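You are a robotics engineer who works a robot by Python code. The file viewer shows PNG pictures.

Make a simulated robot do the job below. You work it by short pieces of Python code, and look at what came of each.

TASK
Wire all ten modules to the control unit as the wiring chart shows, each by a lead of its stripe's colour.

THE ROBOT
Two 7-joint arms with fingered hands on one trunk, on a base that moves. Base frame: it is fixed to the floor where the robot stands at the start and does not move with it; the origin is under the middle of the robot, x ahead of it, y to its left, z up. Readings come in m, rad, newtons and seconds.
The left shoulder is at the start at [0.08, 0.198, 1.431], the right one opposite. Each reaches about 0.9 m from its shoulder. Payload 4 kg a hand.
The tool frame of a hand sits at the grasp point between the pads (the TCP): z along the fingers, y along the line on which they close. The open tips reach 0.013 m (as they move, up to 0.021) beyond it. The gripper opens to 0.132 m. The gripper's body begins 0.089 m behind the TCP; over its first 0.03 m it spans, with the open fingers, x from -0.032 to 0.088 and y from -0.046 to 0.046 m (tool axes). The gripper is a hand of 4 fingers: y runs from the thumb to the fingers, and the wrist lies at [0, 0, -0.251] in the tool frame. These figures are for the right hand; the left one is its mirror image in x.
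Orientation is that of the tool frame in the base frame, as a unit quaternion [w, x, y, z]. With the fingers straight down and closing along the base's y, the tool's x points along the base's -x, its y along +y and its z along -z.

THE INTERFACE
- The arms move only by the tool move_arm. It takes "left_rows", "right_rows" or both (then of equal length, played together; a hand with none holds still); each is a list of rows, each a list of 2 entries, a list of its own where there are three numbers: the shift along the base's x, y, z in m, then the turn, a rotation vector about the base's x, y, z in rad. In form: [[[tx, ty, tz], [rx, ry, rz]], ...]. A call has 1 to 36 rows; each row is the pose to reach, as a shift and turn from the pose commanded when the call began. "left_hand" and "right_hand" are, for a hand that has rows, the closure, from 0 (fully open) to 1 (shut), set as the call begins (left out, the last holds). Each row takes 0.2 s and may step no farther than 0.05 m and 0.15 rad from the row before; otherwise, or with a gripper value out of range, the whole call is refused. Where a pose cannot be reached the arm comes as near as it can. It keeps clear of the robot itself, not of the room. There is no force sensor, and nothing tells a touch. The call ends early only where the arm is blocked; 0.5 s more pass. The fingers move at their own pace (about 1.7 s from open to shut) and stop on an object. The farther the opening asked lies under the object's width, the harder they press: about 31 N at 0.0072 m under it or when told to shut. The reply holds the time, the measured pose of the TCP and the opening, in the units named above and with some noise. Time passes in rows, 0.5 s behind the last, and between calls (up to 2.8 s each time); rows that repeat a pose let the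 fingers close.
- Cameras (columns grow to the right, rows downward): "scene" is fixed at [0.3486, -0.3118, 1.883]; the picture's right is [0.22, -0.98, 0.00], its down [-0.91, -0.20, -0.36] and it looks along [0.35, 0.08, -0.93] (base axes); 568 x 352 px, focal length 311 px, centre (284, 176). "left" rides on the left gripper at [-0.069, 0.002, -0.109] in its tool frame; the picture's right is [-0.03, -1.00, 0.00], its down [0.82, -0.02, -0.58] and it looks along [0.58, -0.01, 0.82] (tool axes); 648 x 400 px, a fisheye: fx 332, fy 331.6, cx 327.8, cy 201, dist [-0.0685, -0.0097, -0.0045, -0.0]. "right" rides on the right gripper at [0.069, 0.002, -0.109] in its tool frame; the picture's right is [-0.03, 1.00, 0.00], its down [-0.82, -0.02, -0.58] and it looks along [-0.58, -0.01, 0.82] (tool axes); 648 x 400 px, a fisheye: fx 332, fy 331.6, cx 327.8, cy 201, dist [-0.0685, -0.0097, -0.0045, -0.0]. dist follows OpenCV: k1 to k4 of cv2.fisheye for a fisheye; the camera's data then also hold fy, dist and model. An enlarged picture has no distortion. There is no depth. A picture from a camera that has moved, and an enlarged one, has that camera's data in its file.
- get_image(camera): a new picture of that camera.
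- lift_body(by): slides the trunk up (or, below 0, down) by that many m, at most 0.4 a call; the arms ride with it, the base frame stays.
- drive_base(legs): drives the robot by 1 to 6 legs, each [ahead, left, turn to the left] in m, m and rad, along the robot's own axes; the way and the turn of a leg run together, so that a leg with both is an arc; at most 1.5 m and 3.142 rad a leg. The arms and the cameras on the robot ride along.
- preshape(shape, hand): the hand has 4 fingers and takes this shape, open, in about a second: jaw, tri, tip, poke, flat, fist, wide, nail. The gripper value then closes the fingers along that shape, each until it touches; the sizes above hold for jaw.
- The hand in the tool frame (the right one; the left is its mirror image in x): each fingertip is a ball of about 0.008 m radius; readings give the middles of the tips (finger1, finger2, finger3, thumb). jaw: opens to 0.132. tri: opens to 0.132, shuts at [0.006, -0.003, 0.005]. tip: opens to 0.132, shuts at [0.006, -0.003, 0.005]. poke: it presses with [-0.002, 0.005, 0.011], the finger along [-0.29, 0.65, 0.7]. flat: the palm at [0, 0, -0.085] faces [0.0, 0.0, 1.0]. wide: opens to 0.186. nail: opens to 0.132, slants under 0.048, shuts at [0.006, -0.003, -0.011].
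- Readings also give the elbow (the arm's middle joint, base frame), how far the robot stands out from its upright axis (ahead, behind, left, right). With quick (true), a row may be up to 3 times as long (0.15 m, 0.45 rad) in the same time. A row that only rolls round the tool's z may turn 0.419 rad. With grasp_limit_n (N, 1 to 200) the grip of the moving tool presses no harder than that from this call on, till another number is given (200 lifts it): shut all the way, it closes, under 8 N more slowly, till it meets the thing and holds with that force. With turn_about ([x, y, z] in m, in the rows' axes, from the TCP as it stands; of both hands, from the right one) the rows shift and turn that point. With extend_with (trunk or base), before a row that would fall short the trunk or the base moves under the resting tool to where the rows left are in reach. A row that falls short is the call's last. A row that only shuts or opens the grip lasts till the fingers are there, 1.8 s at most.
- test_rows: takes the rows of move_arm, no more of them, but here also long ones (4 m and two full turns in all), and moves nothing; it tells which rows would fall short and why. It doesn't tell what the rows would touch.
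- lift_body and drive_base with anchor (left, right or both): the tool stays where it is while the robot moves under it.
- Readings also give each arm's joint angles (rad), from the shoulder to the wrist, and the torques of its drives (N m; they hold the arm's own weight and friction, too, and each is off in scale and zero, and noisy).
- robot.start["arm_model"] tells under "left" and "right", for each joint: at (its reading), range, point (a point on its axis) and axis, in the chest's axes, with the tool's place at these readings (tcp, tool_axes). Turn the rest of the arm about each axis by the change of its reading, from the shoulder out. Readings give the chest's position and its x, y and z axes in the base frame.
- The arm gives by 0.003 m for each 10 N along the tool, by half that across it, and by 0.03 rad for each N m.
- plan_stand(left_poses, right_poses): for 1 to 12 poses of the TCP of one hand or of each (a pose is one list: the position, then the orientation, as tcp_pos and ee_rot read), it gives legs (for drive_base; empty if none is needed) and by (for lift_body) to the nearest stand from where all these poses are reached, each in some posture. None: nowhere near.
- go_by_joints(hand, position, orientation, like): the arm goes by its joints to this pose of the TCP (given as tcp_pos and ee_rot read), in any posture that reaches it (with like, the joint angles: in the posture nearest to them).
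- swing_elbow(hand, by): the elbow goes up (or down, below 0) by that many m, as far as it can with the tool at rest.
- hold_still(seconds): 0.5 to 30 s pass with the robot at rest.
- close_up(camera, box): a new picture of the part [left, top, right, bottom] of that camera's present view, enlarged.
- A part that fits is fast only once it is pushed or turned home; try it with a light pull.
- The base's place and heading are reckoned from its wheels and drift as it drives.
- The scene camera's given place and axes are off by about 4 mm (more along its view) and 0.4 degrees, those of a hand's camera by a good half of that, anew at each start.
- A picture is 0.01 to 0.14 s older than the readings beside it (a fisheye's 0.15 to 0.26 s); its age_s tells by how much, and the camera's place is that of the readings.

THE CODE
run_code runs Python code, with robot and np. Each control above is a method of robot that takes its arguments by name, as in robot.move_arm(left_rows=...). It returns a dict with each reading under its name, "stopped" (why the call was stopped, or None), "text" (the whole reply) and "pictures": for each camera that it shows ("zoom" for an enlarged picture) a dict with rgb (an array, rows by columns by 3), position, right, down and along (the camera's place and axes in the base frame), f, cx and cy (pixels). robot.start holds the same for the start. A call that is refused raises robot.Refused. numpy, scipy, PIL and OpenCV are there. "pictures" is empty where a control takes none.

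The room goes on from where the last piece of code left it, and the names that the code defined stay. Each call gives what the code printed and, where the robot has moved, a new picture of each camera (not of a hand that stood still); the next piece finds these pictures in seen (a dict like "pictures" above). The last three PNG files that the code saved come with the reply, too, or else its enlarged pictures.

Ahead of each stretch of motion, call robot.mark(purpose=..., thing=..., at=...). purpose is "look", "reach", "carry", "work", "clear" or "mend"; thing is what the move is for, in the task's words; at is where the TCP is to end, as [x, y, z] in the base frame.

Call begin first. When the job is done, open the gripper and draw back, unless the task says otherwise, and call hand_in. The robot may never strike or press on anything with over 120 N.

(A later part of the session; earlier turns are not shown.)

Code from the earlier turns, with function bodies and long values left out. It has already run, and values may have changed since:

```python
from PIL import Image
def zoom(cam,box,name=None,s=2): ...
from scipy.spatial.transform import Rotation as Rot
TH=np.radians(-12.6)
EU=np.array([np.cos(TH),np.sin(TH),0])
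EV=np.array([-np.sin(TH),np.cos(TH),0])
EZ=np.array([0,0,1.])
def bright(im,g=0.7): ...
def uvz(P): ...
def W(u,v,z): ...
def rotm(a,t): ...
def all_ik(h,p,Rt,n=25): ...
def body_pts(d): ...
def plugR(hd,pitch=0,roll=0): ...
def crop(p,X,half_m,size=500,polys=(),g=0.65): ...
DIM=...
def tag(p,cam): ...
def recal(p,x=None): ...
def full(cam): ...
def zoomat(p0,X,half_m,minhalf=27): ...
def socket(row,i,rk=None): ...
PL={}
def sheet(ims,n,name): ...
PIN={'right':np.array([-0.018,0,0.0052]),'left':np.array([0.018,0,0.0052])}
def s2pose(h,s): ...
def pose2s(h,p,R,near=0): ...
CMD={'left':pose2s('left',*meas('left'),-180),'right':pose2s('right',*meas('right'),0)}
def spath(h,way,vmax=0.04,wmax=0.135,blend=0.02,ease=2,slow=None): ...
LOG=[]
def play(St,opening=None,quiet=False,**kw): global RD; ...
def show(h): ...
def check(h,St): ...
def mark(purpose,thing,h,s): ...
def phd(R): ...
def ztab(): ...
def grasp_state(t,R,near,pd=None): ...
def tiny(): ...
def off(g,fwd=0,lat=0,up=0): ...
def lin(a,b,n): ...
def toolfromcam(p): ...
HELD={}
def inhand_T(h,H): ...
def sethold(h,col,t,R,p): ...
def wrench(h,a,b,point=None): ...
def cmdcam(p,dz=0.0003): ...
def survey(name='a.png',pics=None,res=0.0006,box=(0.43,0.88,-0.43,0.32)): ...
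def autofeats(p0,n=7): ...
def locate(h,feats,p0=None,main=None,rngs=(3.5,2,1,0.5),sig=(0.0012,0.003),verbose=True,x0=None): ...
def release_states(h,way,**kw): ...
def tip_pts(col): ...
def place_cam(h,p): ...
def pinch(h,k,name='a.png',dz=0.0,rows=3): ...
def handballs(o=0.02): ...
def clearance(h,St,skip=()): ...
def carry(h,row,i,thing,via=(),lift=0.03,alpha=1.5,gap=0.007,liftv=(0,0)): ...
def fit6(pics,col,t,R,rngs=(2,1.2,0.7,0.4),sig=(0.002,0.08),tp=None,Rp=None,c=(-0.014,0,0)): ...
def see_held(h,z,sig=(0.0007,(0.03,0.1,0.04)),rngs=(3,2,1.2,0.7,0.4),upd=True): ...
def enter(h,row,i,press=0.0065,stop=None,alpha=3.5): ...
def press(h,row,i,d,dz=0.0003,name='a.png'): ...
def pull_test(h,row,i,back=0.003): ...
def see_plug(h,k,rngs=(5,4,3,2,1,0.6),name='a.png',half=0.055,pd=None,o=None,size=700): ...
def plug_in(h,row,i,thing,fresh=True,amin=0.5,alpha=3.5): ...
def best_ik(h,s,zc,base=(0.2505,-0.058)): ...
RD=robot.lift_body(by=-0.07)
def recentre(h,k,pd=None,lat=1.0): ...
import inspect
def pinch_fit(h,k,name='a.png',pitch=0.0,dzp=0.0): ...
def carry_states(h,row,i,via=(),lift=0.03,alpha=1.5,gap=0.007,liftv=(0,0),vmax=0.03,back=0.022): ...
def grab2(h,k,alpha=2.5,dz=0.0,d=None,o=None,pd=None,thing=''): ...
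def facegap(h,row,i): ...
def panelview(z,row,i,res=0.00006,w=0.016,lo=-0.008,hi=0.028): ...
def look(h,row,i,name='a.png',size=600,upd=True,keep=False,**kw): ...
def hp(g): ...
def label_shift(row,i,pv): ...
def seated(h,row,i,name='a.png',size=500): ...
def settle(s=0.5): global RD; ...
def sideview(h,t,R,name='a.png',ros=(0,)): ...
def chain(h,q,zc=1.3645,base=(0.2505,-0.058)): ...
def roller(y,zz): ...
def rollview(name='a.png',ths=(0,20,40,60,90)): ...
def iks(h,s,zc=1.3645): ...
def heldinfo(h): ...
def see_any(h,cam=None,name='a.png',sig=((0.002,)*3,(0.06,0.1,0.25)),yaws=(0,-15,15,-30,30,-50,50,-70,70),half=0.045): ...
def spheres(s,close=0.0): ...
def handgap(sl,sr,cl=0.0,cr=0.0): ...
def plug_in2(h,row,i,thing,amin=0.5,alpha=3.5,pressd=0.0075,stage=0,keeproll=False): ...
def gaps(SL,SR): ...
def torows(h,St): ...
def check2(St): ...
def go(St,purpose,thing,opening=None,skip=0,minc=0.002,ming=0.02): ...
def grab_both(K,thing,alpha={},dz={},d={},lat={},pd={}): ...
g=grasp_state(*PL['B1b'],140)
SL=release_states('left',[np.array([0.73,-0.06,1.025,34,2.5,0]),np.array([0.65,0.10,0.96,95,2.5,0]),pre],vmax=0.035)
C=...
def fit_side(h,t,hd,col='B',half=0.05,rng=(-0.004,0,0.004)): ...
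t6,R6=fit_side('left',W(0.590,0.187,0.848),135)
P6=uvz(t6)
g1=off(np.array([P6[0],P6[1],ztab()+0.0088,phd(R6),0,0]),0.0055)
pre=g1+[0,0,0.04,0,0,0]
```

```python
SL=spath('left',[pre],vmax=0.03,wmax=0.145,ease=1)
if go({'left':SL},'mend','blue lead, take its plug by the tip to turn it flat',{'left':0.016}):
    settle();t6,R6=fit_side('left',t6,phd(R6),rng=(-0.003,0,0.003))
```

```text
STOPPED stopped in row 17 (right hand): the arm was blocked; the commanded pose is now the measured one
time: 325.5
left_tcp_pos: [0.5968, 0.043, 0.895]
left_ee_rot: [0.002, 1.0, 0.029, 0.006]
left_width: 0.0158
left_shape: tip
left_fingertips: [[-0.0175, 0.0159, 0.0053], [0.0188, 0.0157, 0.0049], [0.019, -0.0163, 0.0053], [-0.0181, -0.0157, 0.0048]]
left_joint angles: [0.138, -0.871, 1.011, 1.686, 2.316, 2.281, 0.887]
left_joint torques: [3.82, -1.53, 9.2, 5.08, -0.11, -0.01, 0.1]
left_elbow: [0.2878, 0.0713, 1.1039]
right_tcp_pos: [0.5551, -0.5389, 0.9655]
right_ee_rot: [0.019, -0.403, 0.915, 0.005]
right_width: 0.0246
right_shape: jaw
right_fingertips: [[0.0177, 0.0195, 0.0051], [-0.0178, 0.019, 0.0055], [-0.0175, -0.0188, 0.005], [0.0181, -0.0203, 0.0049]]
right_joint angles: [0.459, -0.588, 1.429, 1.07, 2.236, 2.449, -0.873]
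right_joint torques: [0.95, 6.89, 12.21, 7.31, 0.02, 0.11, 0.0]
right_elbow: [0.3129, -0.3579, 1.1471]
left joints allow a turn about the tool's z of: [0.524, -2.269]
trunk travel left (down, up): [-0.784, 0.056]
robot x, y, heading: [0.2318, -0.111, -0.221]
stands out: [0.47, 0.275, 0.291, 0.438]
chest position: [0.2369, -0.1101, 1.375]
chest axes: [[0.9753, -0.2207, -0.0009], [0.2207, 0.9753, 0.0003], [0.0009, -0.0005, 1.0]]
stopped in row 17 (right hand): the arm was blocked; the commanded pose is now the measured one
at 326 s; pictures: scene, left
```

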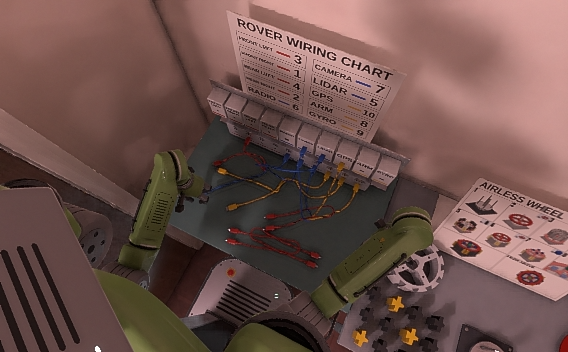

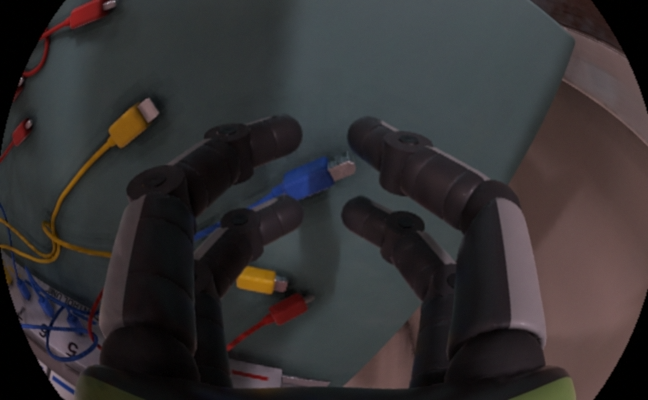

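```python
print(CMD);print(chain('left',RD['left_joint angles'],1.375).round(3));print(chain('right',RD['right_joint angles'],1.375).round(3))
for l in LOG[-6:]: print(l['time'],l['left_joint torques'],l['right_joint torques'],l['chest position'][2],l['left_joint angles'])
print([ (l['time'],l['left_joint torques'][0],l['left_joint angles'][:3]) for l in LOG if abs(l['left_joint torques'][0])>1.5][-12:])
ps=full('scene');Image.fromarray(bright(zoom('scene',[40,120,260,330])['rgb'])).save('a.png')
```

```text
{'left': array([ 0.5904,  0.1771,  0.89  , 15.9237,  0.6803, -0.2489]), 'right': array([ 0.67, -0.39,  0.96, 60.  ,  2.5 ,  0.  ])}
[[0.332 0.141 1.475]
 [0.333 0.141 1.375]
 [0.205 0.123 1.267]
 [0.264 0.131 1.106]
 [0.367 0.145 1.095]
 [0.566 0.173 1.148]
 [0.567 0.173 1.078]]
[[ 0.332 -0.254  1.475]
 [ 0.333 -0.254  1.375]
 [ 0.249 -0.213  1.236]
 [ 0.383 -0.279  1.151]
 [ 0.476 -0.325  1.149]
 [ 0.652 -0.412  1.219]
 [ 0.653 -0.41   1.149]]
313.4 [3.16, 23.77, 16.71, 6.52, -1.52, -2.39, 0.01] [0.98, 6.24, 12.42, 7.38, 0.1, 0.08, 0.01] 1.371 [-0.576, 0.661, 0.173, 1.168, 2.082, 2.543, 1.117]
314.1 [-0.51, 18.55, 13.81, 5.31, -0.21, 0.13, 0.11] [1.3, 6.38, 12.57, 7.37, 0.08, 0.11, -0.05] 1.3717 [-0.581, 0.634, 0.195, 1.192, 2.058, 2.567, 1.098]
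314.6 [-0.7, 18.01, 13.84, 4.82, 0.03, 0.43, 0.05] [0.9, 6.42, 12.21, 7.12, 0.06, 0.06, 0.0] 1.3717 [-0.583, 0.63, 0.199, 1.196, 2.054, 2.571, 1.096]
320.7 [-0.41, 3.59, 9.54, 4.36, -0.2, 0.03, 0.12] [0.99, 6.82, 12.22, 7.21, 0.06, 0.07, -0.01] 1.375 [0.005, -0.564, 0.766, 1.719, 2.091, 2.55, 2.904]
321.2 [0.04, 2.88, 9.61, 4.67, -0.18, 0.03, 0.09] [0.88, 6.87, 12.1, 7.0, 0.06, 0.08, 0.02] 1.375 [0.007, -0.564, 0.766, 1.719, 2.091, 2.552, 2.904]
325.5 [3.82, -1.53, 9.2, 5.08, -0.11, -0.01, 0.1] [0.95, 6.89, 12.21, 7.31, 0.02, 0.11, 0.0] 1.375 [0.138, -0.871, 1.011, 1.686, 2.316, 2.281, 0.887]
[(116.8, 3.99, [-0.618, 0.838, -0.089]), (144.9, 4.28, [-0.691, 1.018, -0.127]), (192.1, 2.06, [-0.363, 0.496, 0.033]), (272.6, 2.78, [-0.475, 0.302, 0.485]), (313.4, 3.16, [-0.576, 0.661, 0.173]), (325.5, 3.82, [0.138, -0.871, 1.011])]
at 326 s; pictures: a.png
```

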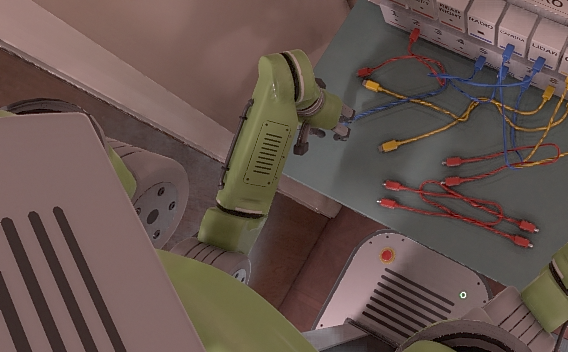

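```python
for s in (CMD['left'],pre,g1):
    print(s.round(3))
    for m,q in [x for x in iks('left',s,1.375) if x[1][5]>0][::2]: c_=chain('left',q,1.375);print('  ',round(m,2),q.round(2),c_[2].round(3),c_[3].round(3))
print([(l['time'],l['left_joint angles'][:3],l['left_joint torques'][0]) for l in LOG if l['left_joint angles'][1]<-0.6]);tiny()
```

```text
[ 0.59   0.177  0.89  15.924  0.68  -0.249]
   0.1 [ 0.13 -0.08 -0.35  2.47  1.95  2.75  0.52] [0.32  0.139 1.208] [0.284 0.134 1.04 ]
   0.1 [ 0.13 -0.18 -0.14  2.36  1.94  2.76  0.51] [0.303 0.136 1.21 ] [0.285 0.134 1.039]
   0.14 [ 0.13 -0.29  0.07  2.25  1.97  2.72  0.55] [0.285 0.134 1.214] [0.283 0.134 1.043]
   0.21 [ 0.13 -0.41  0.29  2.13  2.04  2.65  0.61] [0.266 0.131 1.221] [0.281 0.133 1.05 ]
   0.3 [ 0.13 -0.54  0.5   2.01  2.11  2.56  0.68] [0.248 0.129 1.231] [0.277 0.133 1.061]
   0.41 [ 0.13 -0.66  0.71  1.87  2.2   2.45  0.77] [0.23  0.127 1.243] [0.273 0.132 1.077]
   0.36 [ 0.13 -0.8   0.92  1.73  2.28  2.34  0.85] [0.214 0.124 1.258] [0.27  0.132 1.095]
   0.22 [ 0.13 -0.93  1.13  1.58  2.36  2.21  0.93] [0.199 0.122 1.275] [0.267 0.132 1.117]
   0.08 [ 0.13 -1.07  1.34  1.43  2.44  2.08  1.01] [0.187 0.121 1.295] [0.265 0.131 1.142]
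[  0.587   0.189   0.889 -46.74    0.      0.   ]
   0.06 [ 0.25 -0.05 -0.35  2.44  1.9   2.8  -0.73] [0.325 0.139 1.207] [0.295 0.131 1.038]
   0.06 [ 0.25 -0.15 -0.14  2.33  1.9   2.81 -0.74] [0.308 0.134 1.209] [0.296 0.131 1.038]
   0.1 [ 0.25 -0.26  0.07  2.22  1.93  2.77 -0.7 ] [0.29  0.13  1.213] [0.294 0.131 1.041]
   0.17 [ 0.25 -0.38  0.29  2.1   2.    2.69 -0.63] [0.272 0.125 1.219] [0.292 0.13  1.048]
   0.27 [ 0.25 -0.5   0.5   1.98  2.08  2.59 -0.55] [0.254 0.121 1.228] [0.289 0.129 1.06 ]
   0.38 [ 0.25 -0.63  0.71  1.84  2.17  2.48 -0.46] [0.237 0.116 1.239] [0.285 0.128 1.075]
   0.39 [ 0.25 -0.76  0.92  1.7   2.26  2.36 -0.38] [0.221 0.112 1.253] [0.281 0.127 1.093]
   0.26 [ 0.25 -0.89  1.13  1.55  2.34  2.24 -0.3 ] [0.206 0.108 1.27 ] [0.278 0.127 1.115]
   0.12 [ 0.25 -1.03  1.34  1.39  2.42  2.11 -0.22] [0.193 0.105 1.288] [0.277 0.126 1.14 ]
[  0.587   0.189   0.849 -46.74    0.      0.   ]
   0.11 [ 0.25 -0.08 -0.35  2.33  2.2   2.45 -0.44] [0.32  0.137 1.208] [0.284 0.128 1.04 ]
   0.32 [ 0.25 -0.19 -0.14  2.23  2.19  2.45 -0.44] [0.302 0.133 1.21 ] [0.284 0.128 1.039]
   0.43 [ 0.25 -0.3   0.07  2.12  2.21  2.43 -0.42] [0.285 0.128 1.214] [0.283 0.128 1.043]
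   0.48 [ 0.25 -0.41  0.29  2.    2.24  2.38 -0.39] [0.267 0.124 1.221] [0.282 0.127 1.05 ]
   0.54 [ 0.25 -0.53  0.5   1.87  2.29  2.32 -0.35] [0.25 0.12 1.23] [0.28  0.127 1.061]
   0.5 [ 0.25 -0.65  0.71  1.73  2.34  2.24 -0.29] [0.234 0.115 1.241] [0.278 0.127 1.076]
   0.38 [ 0.25 -0.77  0.92  1.58  2.4   2.14 -0.23] [0.219 0.112 1.255] [0.277 0.126 1.094]
   0.25 [ 0.25 -0.9   1.13  1.42  2.46  2.03 -0.17] [0.205 0.108 1.27 ] [0.277 0.126 1.115]
   0.13 [ 0.25 -1.02  1.34  1.26  2.52  1.92 -0.11] [0.194 0.105 1.287] [0.279 0.127 1.139]
   0.01 [ 0.25 -1.14  1.55  1.08  2.58  1.8  -0.06] [0.185 0.103 1.305] [0.283 0.128 1.165]
[(127.4, [-0.456, -0.642, 1.045], 0.0), (174.3, [0.035, -0.654, 1.07], 0.32), (175.6, [0.021, -0.625, 0.913], -0.1), (176.2, [0.03, -0.614, 0.915], 0.11), (178.5, [0.024, -0.613, 0.911], -0.06), (242.3, [-0.148, -0.801, 1.395], -0.37), (281.9, [-0.194, -0.785, 1.436], -0.04), (282.4, [-0.194, -0.785, 1.436], -0.2), (283.7, [-0.195, -0.705, 1.297], 0.06), (285.6, [-0.192, -0.703, 1.295], 0.1), (288.3, [-0.194, -0.707, 1.297], -0.05), (288.9, [-0.194, -0.707, 1.297], 0.25), (291.5, [-0.194, -0.707, 1.297], 0.02), (292.1, [-0.194, -0.707, 1.297], 0.22), (293.2, [-0.194, -0.696, 1.274], 0.02), (293.7, [-0.194, -0.696, 1.274], 0.05), (295.1, [-0.194, -0.696, 1.274], 0.03), (295.8, [-0.194, -0.696, 1.274], -0.32), (297.4, [-0.194, -0.668, 1.222], 0.07), (298.5, [-0.194, -0.675, 1.225], -0.32), (299.0, [-0.194, -0.677, 1.225], -0.3), (325.5, [0.138, -0.871, 1.011], 3.82)]
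at 326 s; pictures: none, as the robot has not moved
```

```python
mark('mend','left upper arm, take it off the trunk','left',CMD['left'])
RD=robot.swing_elbow(hand='left',by=-0.052);LOG.append({x:y for x,y in RD.items() if x!='pictures'})
print(RD['stopped'],RD['left_joint angles'],RD['left_joint torques'],RD['chest position']);show('left');show('right')
E=np.array([pose2s('left',np.array(RD['left_tcp_pos']),Rot.from_quat(np.roll(RD['left_ee_rot'],-1)).as_matrix(),16)-CMD['left'],pose2s('left',*toolfromcam(full('left')),16)-CMD['left']]);print((E*[1000,1000,1000,1,1,1]).round(1));tiny()
```

```text
None [0.138, -0.871, 1.011, 1.686, 2.316, 2.281, 0.888] [3.37, -1.46, 9.11, 5.09, -0.22, 0.05, 0.12] [0.2368, -0.1101, 1.3749]
left t=326.5 [0.5904 0.177  0.8902] [16.   0.7 -0.2] err mm [ 0.  -0.1  0.2] deg [ 0.1 -0.  -0. ] w=15.8 q [ 0.14 -0.87  1.01  1.69  2.32  2.28  0.89]
right t=326.5 [ 0.6684 -0.3891  0.9611] [60.1  2.2 -0.4] err mm [-1.6  0.9  1.1] deg [ 0.1 -0.3 -0.4] w=24.6 q [ 0.46 -0.59  1.43  1.07  2.24  2.45 -0.87]
[[ 0.  -0.1  0.2  0.1 -0.  -0. ]
 [-1.8  1.   0.3  0.1 -0.   0.1]]
at 327 s; pictures: scene
```

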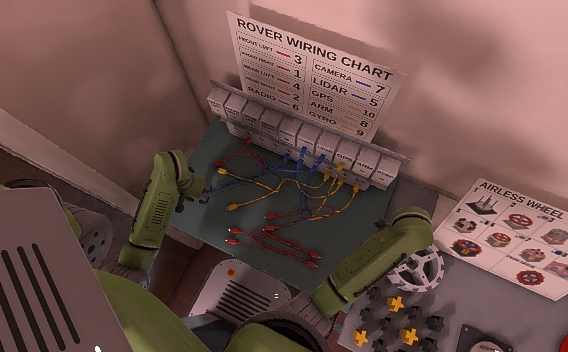

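```python
print(RD['text'][-700:])
c=CMD['left']
for s in (c+[0.05,-0.02,0.0,0,0,0],c+[0.03,-0.05,0.0,0,0,0]):
    print(check('left',lin(c,s,3)).split('\n')[0])
```

```text
.0713, 1.1039]
right_tcp_pos: [0.5551, -0.5389, 0.9656]
right_ee_rot: [0.019, -0.403, 0.915, 0.005]
right_width: 0.0246
right_shape: jaw
right_fingertips: [[0.0177, 0.0195, 0.0051], [-0.0178, 0.019, 0.0055], [-0.0175, -0.0188, 0.005], [0.0181, -0.0203, 0.0049]]
right_joint angles: [0.459, -0.588, 1.431, 1.07, 2.236, 2.449, -0.873]
right_joint torques: [0.83, 6.81, 12.06, 7.01, 0.05, 0.06, 0.0]
right_elbow: [0.3129, -0.3579, 1.1471]
trunk travel left (down, up): [-0.784, 0.056]
robot x, y, heading: [0.2318, -0.111, -0.221]
stands out: [0.47, 0.275, 0.291, 0.438]
chest position: [0.2368, -0.1101, 1.3749]
chest axes: [[0.9753, -0.2207, -0.0009], [0.2207, 0.9753, 0.0003], [0.0008, -0.0005, 1.0]]
every row is in reach
every row is in reach
at 327 s; pictures: scene
```

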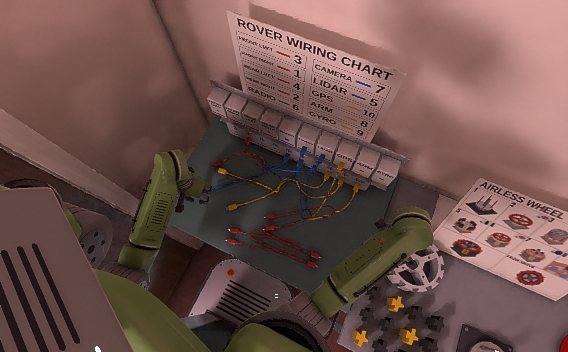

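```python
s=c+[0.045,-0.02,0,-10,0,0]
mark('mend','left upper arm, take it off the trunk','left',s)
play({'left':lin(c,s,3)});print(RD['left_joint angles'],RD['left_joint torques'])
if abs(RD['left_joint torques'][0])<1.2:
    RD=robot.swing_elbow(hand='left',by=-0.04);LOG.append({x:y for x,y in RD.items() if x!='pictures'})
    print(RD['text'][:200]);print(RD['stopped'],RD['left_joint angles'],RD['left_joint torques'],RD['left_elbow']);show('left')
```

```text
left t=327.7 [0.6331 0.1579 0.8897] [ 6.2  0.6 -0.2] err mm [-2.3  0.8 -0.3] deg [ 0.3 -0.1  0.1] w=15.8 q [ 0.06 -0.73  1.04  1.53  2.3   2.31  0.78]
[0.058, -0.73, 1.042, 1.529, 2.295, 2.311, 0.777] [0.14, 3.06, 10.41, 4.39, -0.27, 0.06, 0.06]
time: 328.6
left_tcp_pos: [0.6345, 0.0181, 0.8947]
left_ee_rot: [0.002, 0.998, -0.055, 0.005]
left_width: 0.0158
left_shape: tip
left_fingertips: [[-0.0175, 0.0159, 0.0053], [0.0188, 0.0157, 0.0049], 
None [0.058, -0.73, 1.04, 1.529, 2.297, 2.311, 0.778] [-0.05, 2.72, 10.25, 4.75, -0.2, 0.04, 0.1] [0.3345, 0.0662, 1.1003]
left t=328.6 [0.6332 0.158  0.8897] [ 6.3  0.6 -0.2] err mm [-2.2  1.  -0.3] deg [ 0.4 -0.1  0.1] w=15.8 q [ 0.06 -0.73  1.04  1.53  2.3   2.31  0.78]
at 329 s; pictures: scene, left
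```

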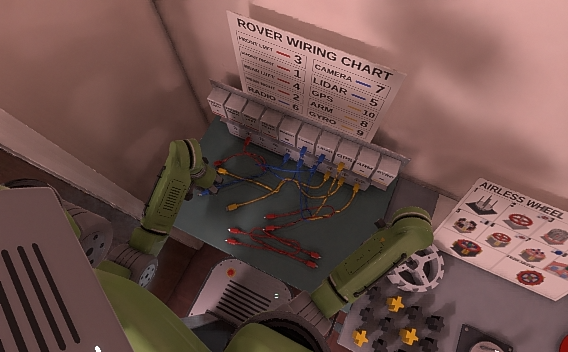

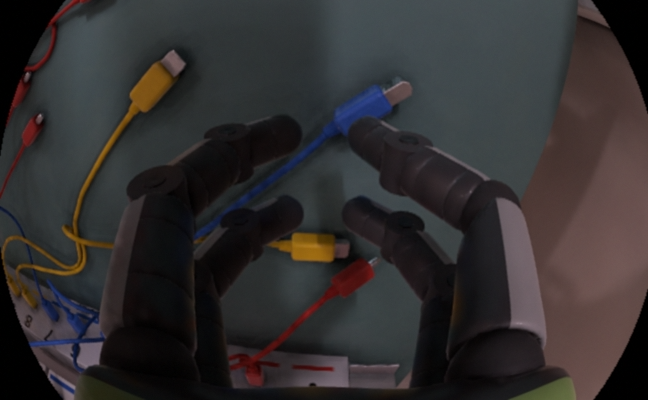

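```python
def rebase(h,extra=(0,0,0)):
    E=np.array([pose2s(h,np.array(RD[h+'_tcp_pos']),Rot.from_quat(np.roll(RD[h+'_ee_rot'],-1)).as_matrix(),CMD[h][3])-CMD[h],pose2s(h,*toolfromcam(full(h)),CMD[h][3])-CMD[h]]);print(h,(E*[1000,1000,1000,1,1,1]).round(1).tolist());return E.mean(0)
e0={h:rebase(h) for h in CMD}
b0=np.array(RD['robot x, y, heading']);P0={h:s2pose(h,CMD[h]) for h in CMD}
robot.mark(purpose='reach',thing='blue lead (make room for the upper arm)',at=[round(float(x),4) for x in P0['left'][0]-0.07*EU])
RD=robot.drive_base(legs=[[-0.07,0,0]]);LOG.append({x:y for x,y in RD.items() if x!='pictures'})
b1=np.array(RD['robot x, y, heading']);print(RD['stopped'],b0,b1,uvz(np.r_[b1[:2]-b0[:2],0]))
Rz=rotm(EZ,b1[2]-b0[2])
for h in CMD: CMD[h]=pose2s(h,np.r_[b1[:2],0]+Rz@(P0[h][0]-np.r_[b0[:2],0]),Rz@P0[h][1],CMD[h][3])
settle();e1={h:rebase(h) for h in CMD}
for h in CMD:
    p0=full(h);x,V=locate(h,autofeats(p0),p0)
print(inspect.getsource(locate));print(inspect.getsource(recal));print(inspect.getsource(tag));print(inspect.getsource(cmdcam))
```

```text
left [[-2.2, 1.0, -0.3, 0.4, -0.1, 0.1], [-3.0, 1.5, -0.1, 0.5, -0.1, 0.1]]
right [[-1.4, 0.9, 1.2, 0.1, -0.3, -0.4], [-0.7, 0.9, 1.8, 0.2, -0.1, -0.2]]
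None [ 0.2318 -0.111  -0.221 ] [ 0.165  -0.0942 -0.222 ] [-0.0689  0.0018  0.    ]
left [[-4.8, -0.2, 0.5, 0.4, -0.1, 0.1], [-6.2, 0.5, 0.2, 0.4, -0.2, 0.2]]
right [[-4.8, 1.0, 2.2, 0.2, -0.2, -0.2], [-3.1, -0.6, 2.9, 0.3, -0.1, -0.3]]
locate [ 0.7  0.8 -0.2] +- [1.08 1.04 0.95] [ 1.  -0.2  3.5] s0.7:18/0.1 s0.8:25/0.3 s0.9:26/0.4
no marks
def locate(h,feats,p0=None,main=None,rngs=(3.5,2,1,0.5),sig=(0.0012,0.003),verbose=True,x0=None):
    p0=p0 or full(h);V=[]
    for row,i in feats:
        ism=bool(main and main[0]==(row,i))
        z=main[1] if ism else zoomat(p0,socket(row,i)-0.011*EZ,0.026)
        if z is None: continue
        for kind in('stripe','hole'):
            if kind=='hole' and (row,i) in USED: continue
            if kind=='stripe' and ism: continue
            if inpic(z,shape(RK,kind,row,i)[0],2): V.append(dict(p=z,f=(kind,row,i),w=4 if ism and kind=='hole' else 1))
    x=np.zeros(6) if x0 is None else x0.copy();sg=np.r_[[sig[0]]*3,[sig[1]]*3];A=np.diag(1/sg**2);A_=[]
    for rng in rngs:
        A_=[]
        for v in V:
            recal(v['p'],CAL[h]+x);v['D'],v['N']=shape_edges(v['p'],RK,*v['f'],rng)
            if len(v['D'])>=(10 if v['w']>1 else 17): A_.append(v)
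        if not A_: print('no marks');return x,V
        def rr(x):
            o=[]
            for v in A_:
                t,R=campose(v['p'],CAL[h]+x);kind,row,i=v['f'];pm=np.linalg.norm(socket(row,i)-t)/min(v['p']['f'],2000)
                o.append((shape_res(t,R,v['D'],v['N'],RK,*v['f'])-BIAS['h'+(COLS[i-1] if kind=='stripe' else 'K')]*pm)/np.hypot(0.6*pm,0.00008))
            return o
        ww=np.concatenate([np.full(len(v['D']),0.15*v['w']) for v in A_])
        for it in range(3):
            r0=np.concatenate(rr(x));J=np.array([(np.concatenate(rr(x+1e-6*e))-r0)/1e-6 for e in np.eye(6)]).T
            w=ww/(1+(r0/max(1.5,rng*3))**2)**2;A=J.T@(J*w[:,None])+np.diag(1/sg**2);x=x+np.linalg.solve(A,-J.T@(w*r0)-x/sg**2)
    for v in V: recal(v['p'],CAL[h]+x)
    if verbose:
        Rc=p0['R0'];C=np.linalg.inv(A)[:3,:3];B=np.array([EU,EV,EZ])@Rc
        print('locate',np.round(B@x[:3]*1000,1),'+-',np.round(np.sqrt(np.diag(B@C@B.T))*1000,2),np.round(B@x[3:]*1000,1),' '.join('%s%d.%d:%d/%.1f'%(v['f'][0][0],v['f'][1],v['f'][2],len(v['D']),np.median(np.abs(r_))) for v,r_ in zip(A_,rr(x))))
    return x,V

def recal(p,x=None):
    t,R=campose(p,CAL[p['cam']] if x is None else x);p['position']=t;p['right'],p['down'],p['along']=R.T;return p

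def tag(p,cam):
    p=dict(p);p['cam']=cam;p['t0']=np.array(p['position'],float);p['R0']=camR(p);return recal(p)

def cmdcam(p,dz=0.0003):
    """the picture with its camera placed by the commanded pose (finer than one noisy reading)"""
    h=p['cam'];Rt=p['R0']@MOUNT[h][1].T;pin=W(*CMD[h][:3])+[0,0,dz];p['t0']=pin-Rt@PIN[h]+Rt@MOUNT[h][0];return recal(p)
at 331 s; pictures: scene, right, left, 1387_zoom.png, 1389_zoom.png, 1390_zoom.png
```

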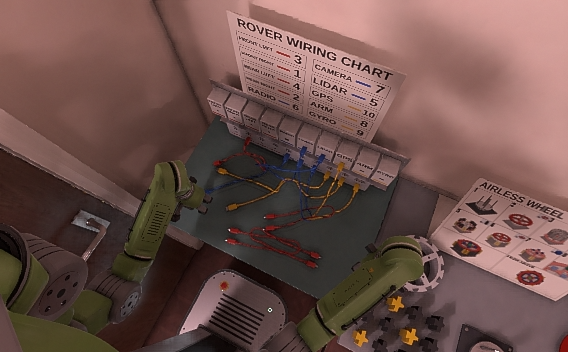

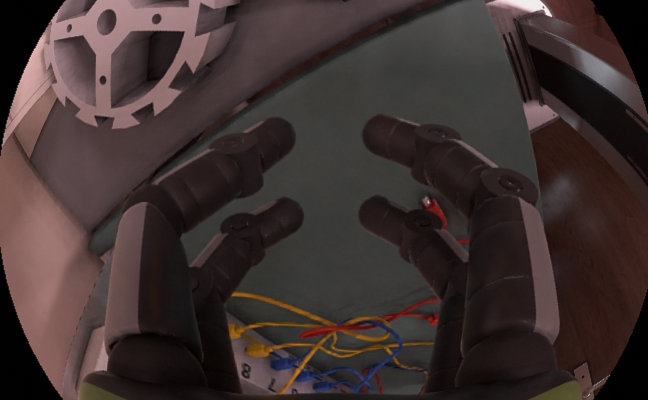

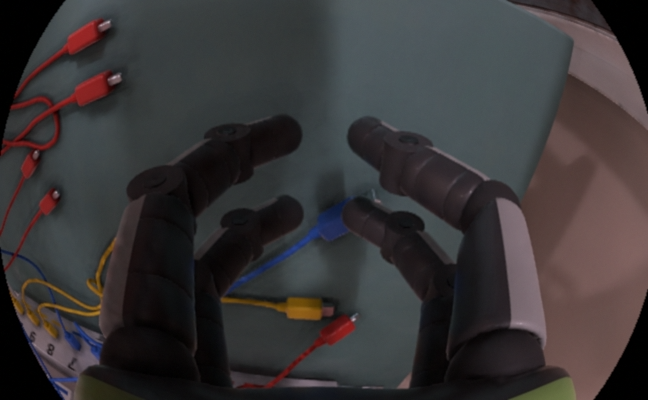

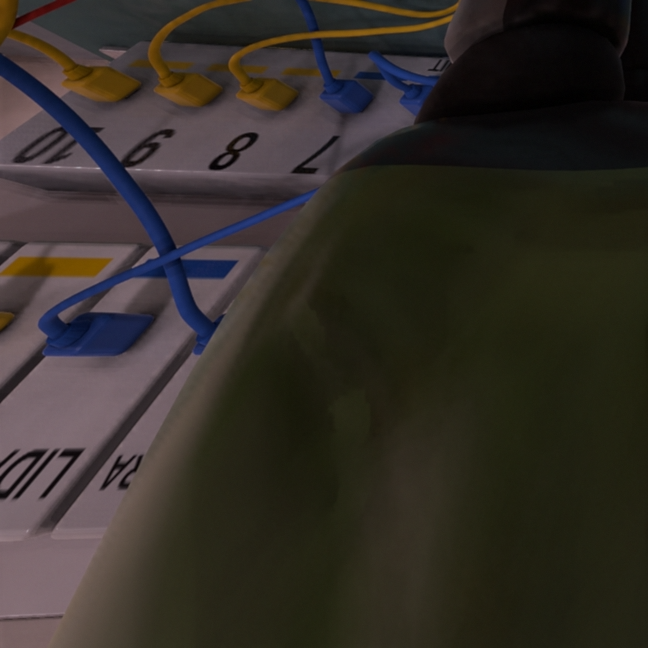

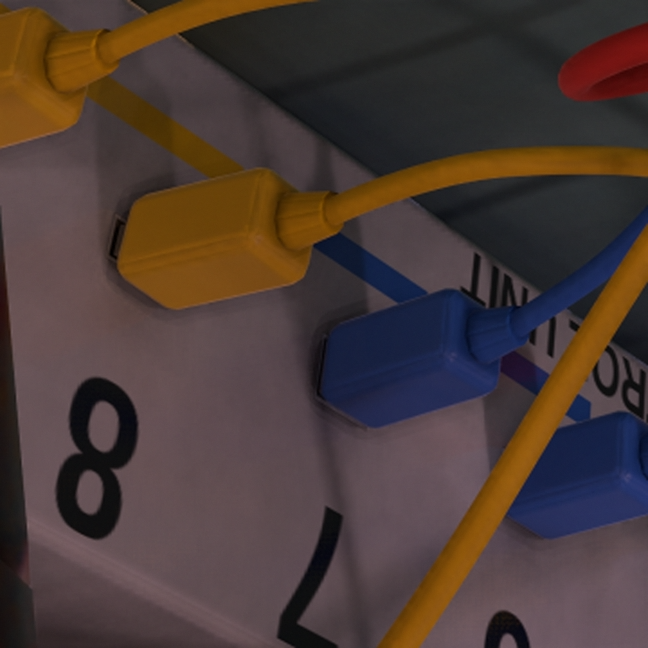

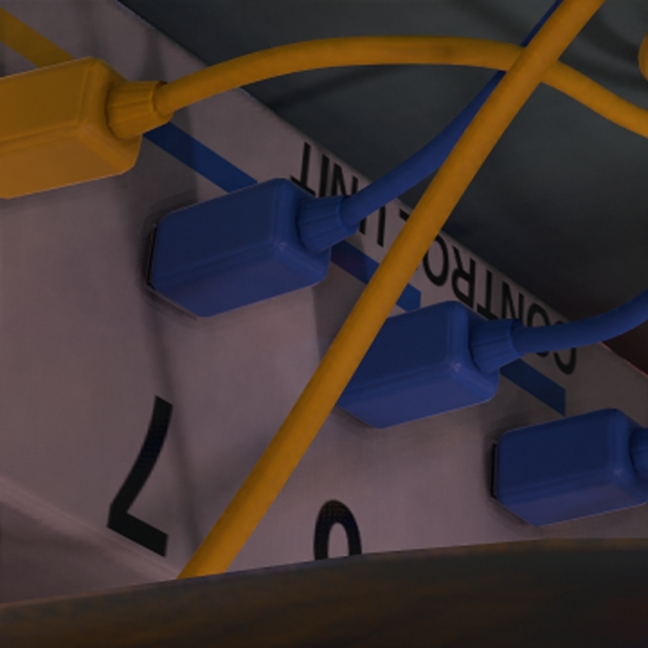

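```python
for h in CMD:
    d=e1[h]-np.array([-0.0008,0.0 if h=='left' else 0.0006,-0.0002 if h=='left' else 0.0008,0,-0.2,0 if h=='left' else -0.2]);d[3:]*=0.7;CMD[h]=CMD[h]+d;print(h,d.round(4))
BASE=(0.2505-0.0689,-0.058+0.0018)
def iks(h,s,zc=None):
    zc=zc or RD['chest position'][2];p,R=s2pose(h,s);B=np.array([EU,EV,EZ]);return all_ik(h,B@p-np.array([BASE[0]+0.004,BASE[1],zc]),B@R,21)
p0=full('right');ims=[]
for i in (10,9,8,7):
    z=zoomat(p0,socket(0,i),0.012,minhalf=12);ims.append(crop(z,socket(0,i)-0.003*EU,0.014,450,[]))
sheet(ims,4,'a.png')
```

```text
left [-0.0047  0.0001  0.0005  0.2925  0.046   0.0816]
right [-0.0032 -0.0004  0.0018  0.17    0.0126 -0.0524]
at 331 s; pictures: a.png
```

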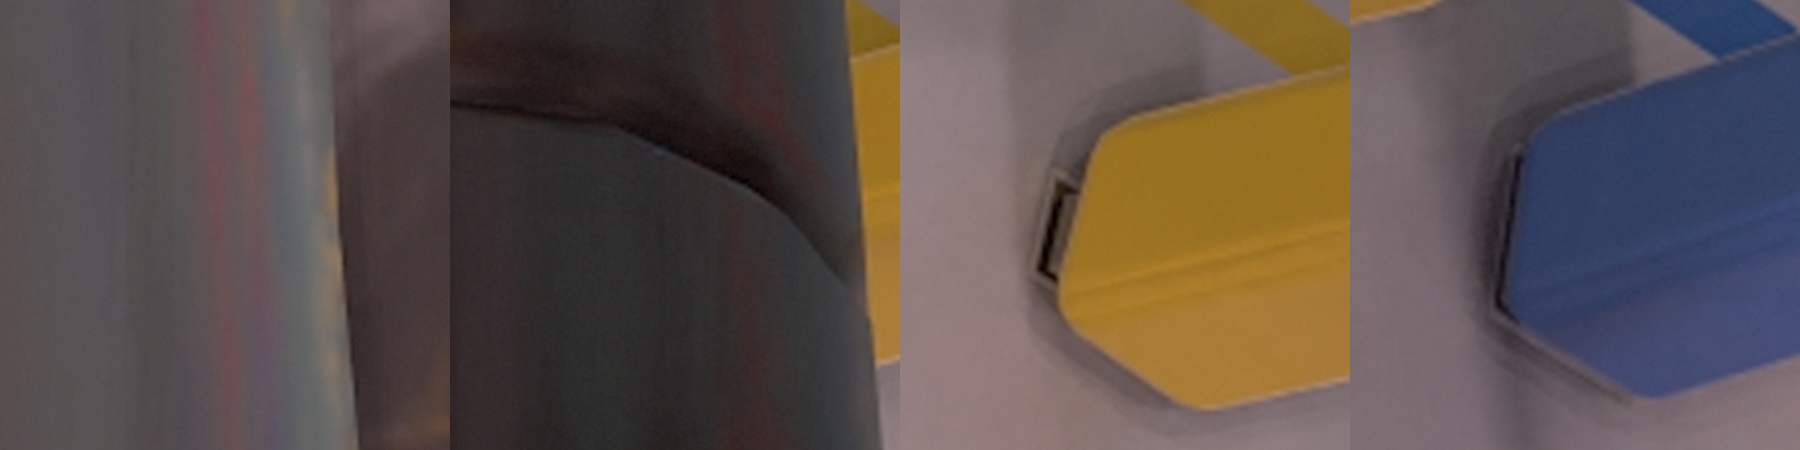

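```python
SL=spath('left',[pre],vmax=0.03,wmax=0.14,ease=1)
if go({'left':SL},'mend','blue lead, take its plug by the tip to turn it flat'):
    settle();print(RD['left_joint torques']);t6,R6=fit_side('left',t6,phd(R6),rng=(-0.004,0,0.004))
```

```text
left t=333.3 [0.5881 0.188  0.8889] [-46.4   0.   -0.3] err mm [ 1.2 -0.6  0. ] deg [ 0.4  0.  -0.3] w=15.8 q [ 0.2  -0.65  1.15  1.3   2.32  2.27 -0.25]
[-0.07, 4.11, 11.53, 4.72, -0.26, -0.01, 0.1]
n 85 0.36 [0.5885 0.1823 0.8478] [133.2  -0.   90.1]
at 334 s; pictures: scene, left, a.png
```

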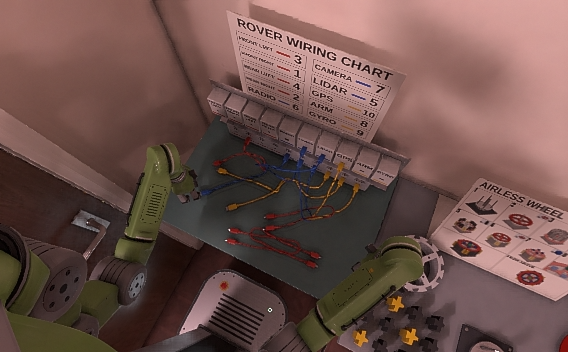

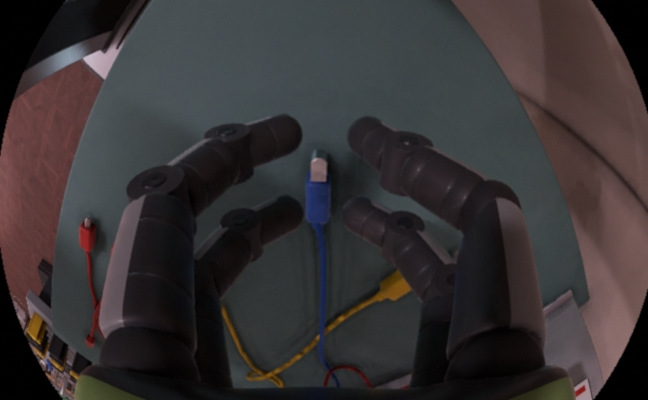

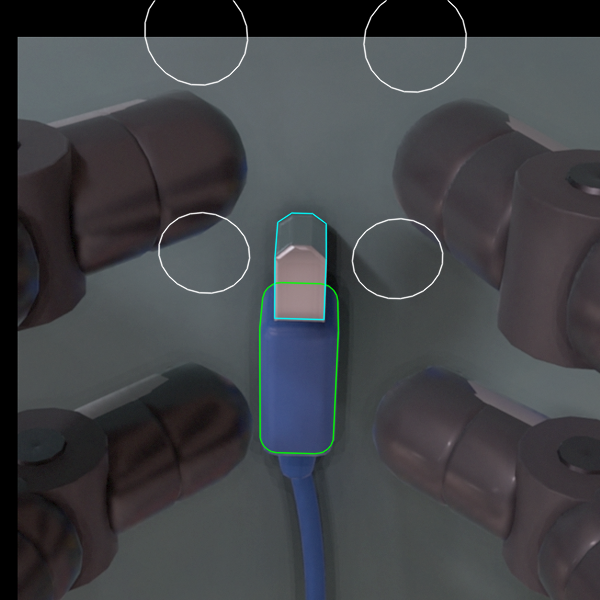

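```python
P6=uvz(t6);g1=off(np.array([P6[0],P6[1],ztab()+0.009,phd(R6),0,0]),0.0065);g1[3]=phd(R6)-180-0.3;g1[4]=-1
mark('mend','blue lead, take its plug by the tip to turn it flat','left',g1);b=LOG[-1]
play({'left':spath('left',[g1+[0,0,0.016,0,0,0],g1],vmax=0.016,blend=0.005,ease=0,slow=(0.012,0.005))},quiet=True);print(wrench('left',b,LOG[-1])[0].round(1))
play({'left':[g1]*3},{'left':0.0005});print(RD['left_fingertips'],wrench('left',b,LOG[-1])[0].round(1))
p0=cmdcam(full('left'));z=cmdcam(zoomat(p0,t6-0.008*R6[:,0],0.04))
o=fit6([z],'B',t6,R6,(3,2,1.2,0.7,0.4),((0.003,0.003,0.001),(0.08,0.1,0.05)));print(o[2],round(o[3],2));sethold('left','B',o[0],o[1],z);heldinfo('left')
Image.fromarray(crop(z,o[0]-0.008*o[1][:,0],0.035,500,[(o[0]+body_pts(DIM['B'])@o[1].T,(0,255,0),True),(o[0]+tip_pts('B')@o[1].T,(0,255,255),True)])).save('b.png')
px=(-HELD['left']['R'].T@(HELD['left']['t']-PIN['left']))[0]
HO=np.array([0.685,0.075,0.965,-80,0,90.]);c=CMD['left']
SL=spath('left',[c+[0.002,-0.002,0.025,0,0,8],(c+HO)/2+[0,0,0.016,0,0,3],HO],vmax=0.02,wmax=0.13,blend=0.01)
if o[2]>40 and 0.004<px<0.0105 and go({'left':SL},'mend','blue lead, turn its plug flat for the other hand'):
    settle();print(RD['left_joint torques']);o=see_any('left')
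```

```text
[-0.2  0.3 -3.9]
left t=337.3 [0.5855 0.1868 0.8476] [-46.7  -1.    0.2] err mm [ 1.4 -0.3 -1.5] deg [ 0.3 -0.   0.2] w=0.5 q [ 0.18 -0.6   1.03  1.28  2.39  2.14 -0.16]
[[-0.0175, 0.0051, 0.0041], [0.0181, 0.0086, 0.0051], [0.0177, -0.0088, 0.0046], [-0.0185, -0.0042, 0.0028]] [-0.9 -0.6 -2.5]
66 0.63
pinch in plug frame [7.2 0.7 0.2] plug axis in hand [-1.    0.   -0.01] plug up [ 0.  1. -0.]
left t=340.7 [0.6848 0.0738 0.9647] [-79.9  -0.2  89.8] err mm [-0.2 -1.2 -0.3] deg [ 0.1 -0.2 -0.2] w=0.5 q [-0.52 -0.58  0.32  1.63  1.12  0.84  1.65]
[-0.05, 0.13, 7.1, 5.37, -0.95, 0.12, 0.05]
n 58 0.5 face [0.6881 0.0668 0.9643] ypr [103.1  -0.5   0. ]
pinch in plug frame [9.5 2.2 0.2] plug axis in hand [-1.    0.01  0.05] plug up [0.01 1.   0.  ]
at 341 s; pictures: scene, left, b.png, a.png
```

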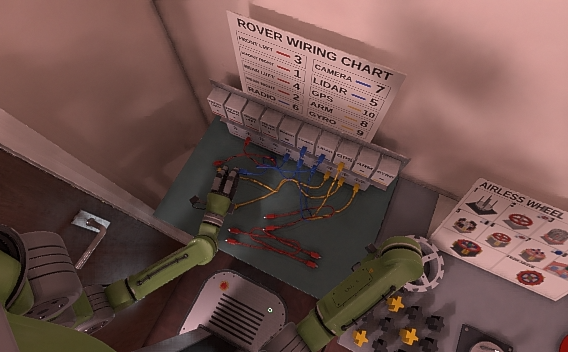

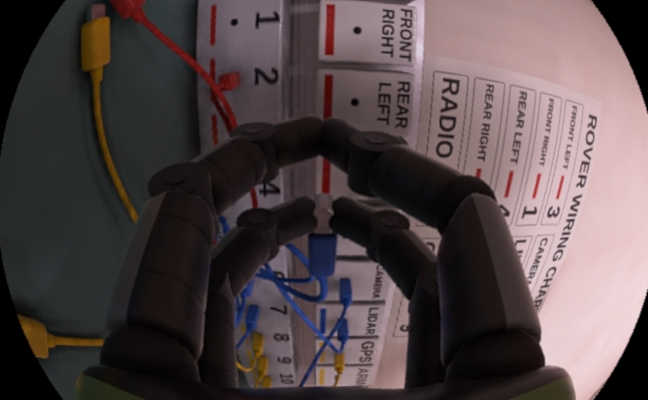

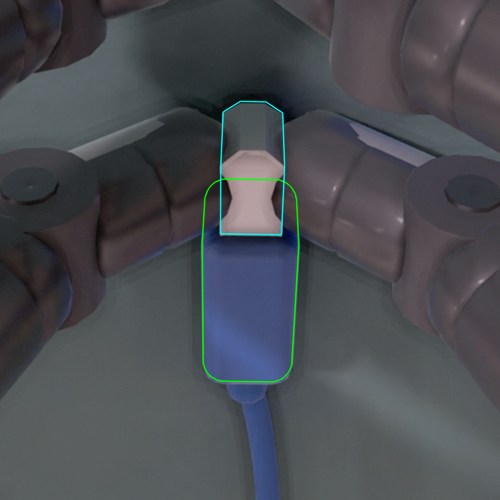

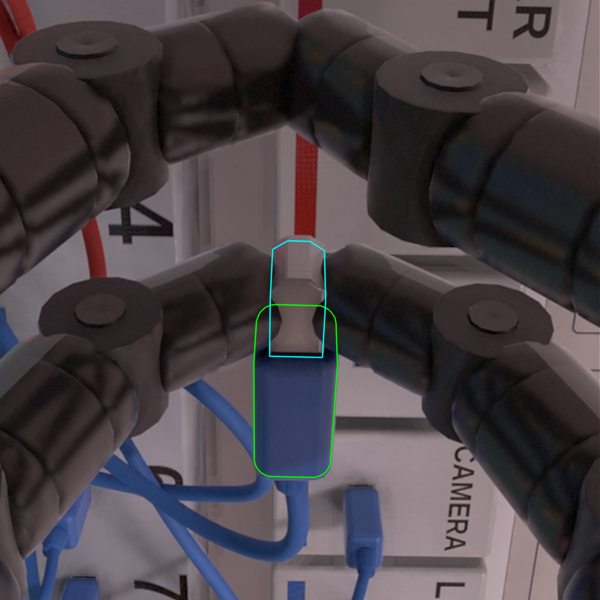

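```python
tP=o[0]+0.001*o[1][:,0];hP=phd(o[1]);PP=uvz(tP)
g2=off(np.array([PP[0],PP[1],PP[2]+0.0025,hP,5,0]),-0.0205);pre=off(g2,-0.006,0,0.04);print(g2)
print(handgap(CMD['left'],g2,0.009,0),handgap(CMD['left'],pre,0.009,0))
SR=spath('right',[[0.64,-0.2,1.01,80,3,0],off(g2,-0.06,0,0.05),pre],vmax=0.04,blend=0.02);print(check('right',np.r_[SR,[g2]]).split('\n')[0])
def see_other(h,tP,hP):
    p0=cmdcam(full(h));Rn=plugR(TH+np.radians(hP));z=cmdcam(zoomat(p0,tP-0.02*Rn[:,0],0.05));res=[]
    for dx in (-0.003,0,0.003):
      for dy in (-0.003,0,0.003): res.append(fit6([z],'B',tP+Rn[:,0]*dx+Rn[:,1]*dy,Rn,(3,2,1.2,0.7,0.4),((0.004,0.004,0.0015),(0.04,0.04,0.06))))
    o2=max(res,key=lambda o:o[2]);print(o2[2],round(o2[3],2),uvz(o2[0]).round(4),uvz(o2[0]-tP).round(4),Rot.from_matrix(plugR(TH).T@o2[1]).as_euler('ZYX',degrees=True).round(1))
    Image.fromarray(crop(z,tP-0.02*Rn[:,0],0.05,600,[(o2[0]+body_pts(DIM['B'])@o2[1].T,(0,255,0),True)])).save('a.png');return o2
if go({'right':SR},'mend','blue lead, take its plug over from the other hand',minc=0.005,ming=0.01):
    settle();o2=see_other('right',tP,hP)
```

```text
[  0.6925   0.0478   0.9668 103.0855   5.       0.    ]
(0.0112, (np.int64(3), np.int64(3))) (0.0204, (np.int64(2), np.int64(0)))
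every row is in reach
right t=344.3 [0.6937 0.0456 1.0066] [103.2   4.6   0.1] err mm [-0.2  3.6 -0.2] deg [ 0.1 -0.4  0.1] w=24.6 q [-0.54  0.24  1.    0.68  2.29  2.43 -0.6 ]
91 0.24 [0.6858 0.0675 0.9647] [-0.0021 -0.0004  0.0005] [101.2   0.4   0.1]
at 345 s; pictures: scene, right, a.png
```

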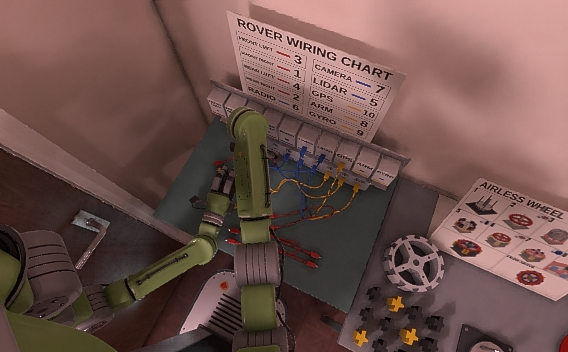

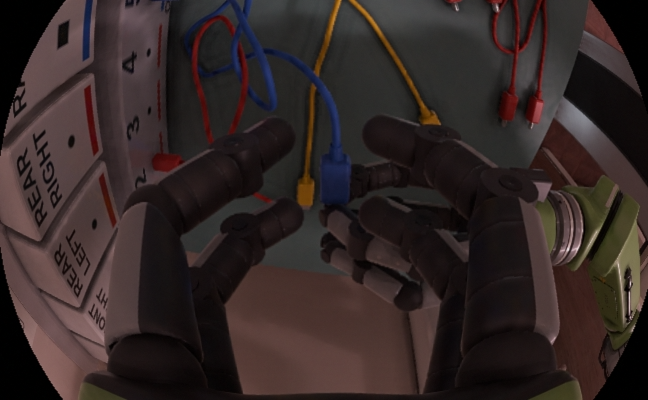

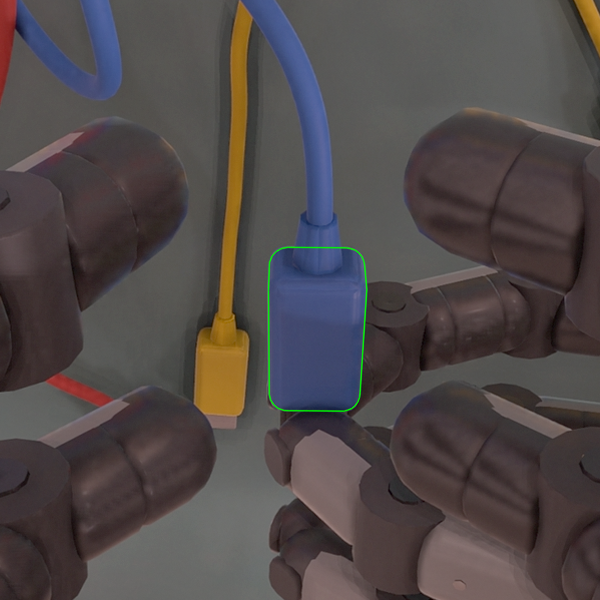

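```python
PP=uvz(o2[0]);g2=off(np.array([PP[0],PP[1],PP[2]+0.002,phd(o2[1]),5,0]),-0.0202);print(g2,handgap(CMD['left'],g2+[0,0.0025,0,0,0,0],0.009,0))
b=LOG[-1];mark('mend','blue lead, take its plug over from the other hand','right',g2)
if play({'right':spath('right',[off(g2,-0.001,0,0.018),g2],vmax=0.014,blend=0.005,ease=0,slow=(0.012,0.005))},quiet=True):
    play({'right':[g2]*3},{'right':DIM['B']['W']-0.0075});print(RD['right_fingertips'],wrench('right',b,LOG[-1])[0].round(1))
    p0=cmdcam(full('right'));z=cmdcam(zoomat(p0,o2[0]-0.012*o2[1][:,0],0.034))
    o3=fit6([z],'B',o2[0],o2[1],(4,3,2,1.2,0.7,0.4),((0.003,0.003,0.002),(0.04,0.06,0.06)));sethold('right','B',o3[0],o3[1],z);print(o3[2],inhand_T('right',HELD['right']));heldinfo('right')
    Image.fromarray(crop(z,o3[0]-0.012*o3[1][:,0],0.034,500,[(o3[0]+body_pts(DIM['B'])@o3[1].T,(0,255,0),True)])).save('a.png')
def reach(h,s,zc=None):
    sol=[x for x in iks(h,np.array(s,float),zc) if x[1][5]>0]
    return None if not sol else (round(max(x[0] for x in sol),2),len(sol))
print(RD['chest position'])
for zc in (1.375,1.33,1.28):
    print(zc,'Y1b',reach('right',grasp_state(*PL['Y1b'],100),zc),'Y2a',reach('right',[0.6,0.057,0.85,133,2.5,0],zc),'RADIO',reach('right',[0.83,-0.028,0.994,0,2.5,0],zc),'ARM',reach('right',[0.78,-0.284,0.994,0,2.5,0],zc),reach('right',[0.83,-0.284,1.03,0,2.5,0],zc),'L port4',reach('left',[0.83,0.018,0.889,0,3.5,0],zc),'L RR',reach('left',[0.83,0.036,0.994,0,3.5,0],zc),'R port4',reach('right',[0.83,0.018,0.889,0,3.5,-8],zc))
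```

```text
[  0.6897   0.0476   0.9667 101.1579   5.       0.    ] (0.0076, (np.int64(3), np.int64(3)))
right t=348.7 [0.6886 0.0487 0.9661] [101.2   4.7  -0.4] err mm [-1.1  1.  -0.7] deg [ 0.1 -0.3 -0.4] w=11.9 q [-0.55  0.21  0.89  0.76  2.37  2.31 -0.48]
[[0.0186, 0.0085, 0.0024], [-0.0185, 0.013, 0.0046], [-0.0186, -0.0131, 0.0056], [0.0187, -0.0079, 0.0037]] [-1.2 -0.5  0.8]
56 [23.01 -0.33 -4.76 -0.89 -3.64  0.92]
pinch in plug frame [-23.3   0.    3.3] plug axis in hand [ 1.   -0.02 -0.06] plug up [ 0.06 -0.02  1.  ]
[0.1698, -0.0935, 1.3743]
1.375 Y1b (np.float64(0.2), 7) Y2a (np.float64(0.48), 17) RADIO (np.float64(0.56), 12) ARM (np.float64(0.51), 11) (np.float64(0.47), 11) L port4 (np.float64(0.41), 12) L RR (np.float64(0.56), 15) R port4 None
1.33 Y1b (np.float64(0.32), 9) Y2a (np.float64(0.53), 18) RADIO (np.float64(0.53), 13) ARM (np.float64(0.37), 7) (np.float64(0.36), 6) L port4 (np.float64(0.53), 13) L RR (np.float64(0.5), 12) R port4 (np.float64(0.38), 10)
1.28 Y1b (np.float64(0.44), 11) Y2a (np.float64(0.52), 14) RADIO (np.float64(0.42), 9) ARM (np.float64(0.21), 4) (np.float64(0.25), 3) L port4 (np.float64(0.57), 14) L RR (np.float64(0.37), 6) R port4 (np.float64(0.53), 8)
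at 349 s; pictures: scene, right, a.png
```

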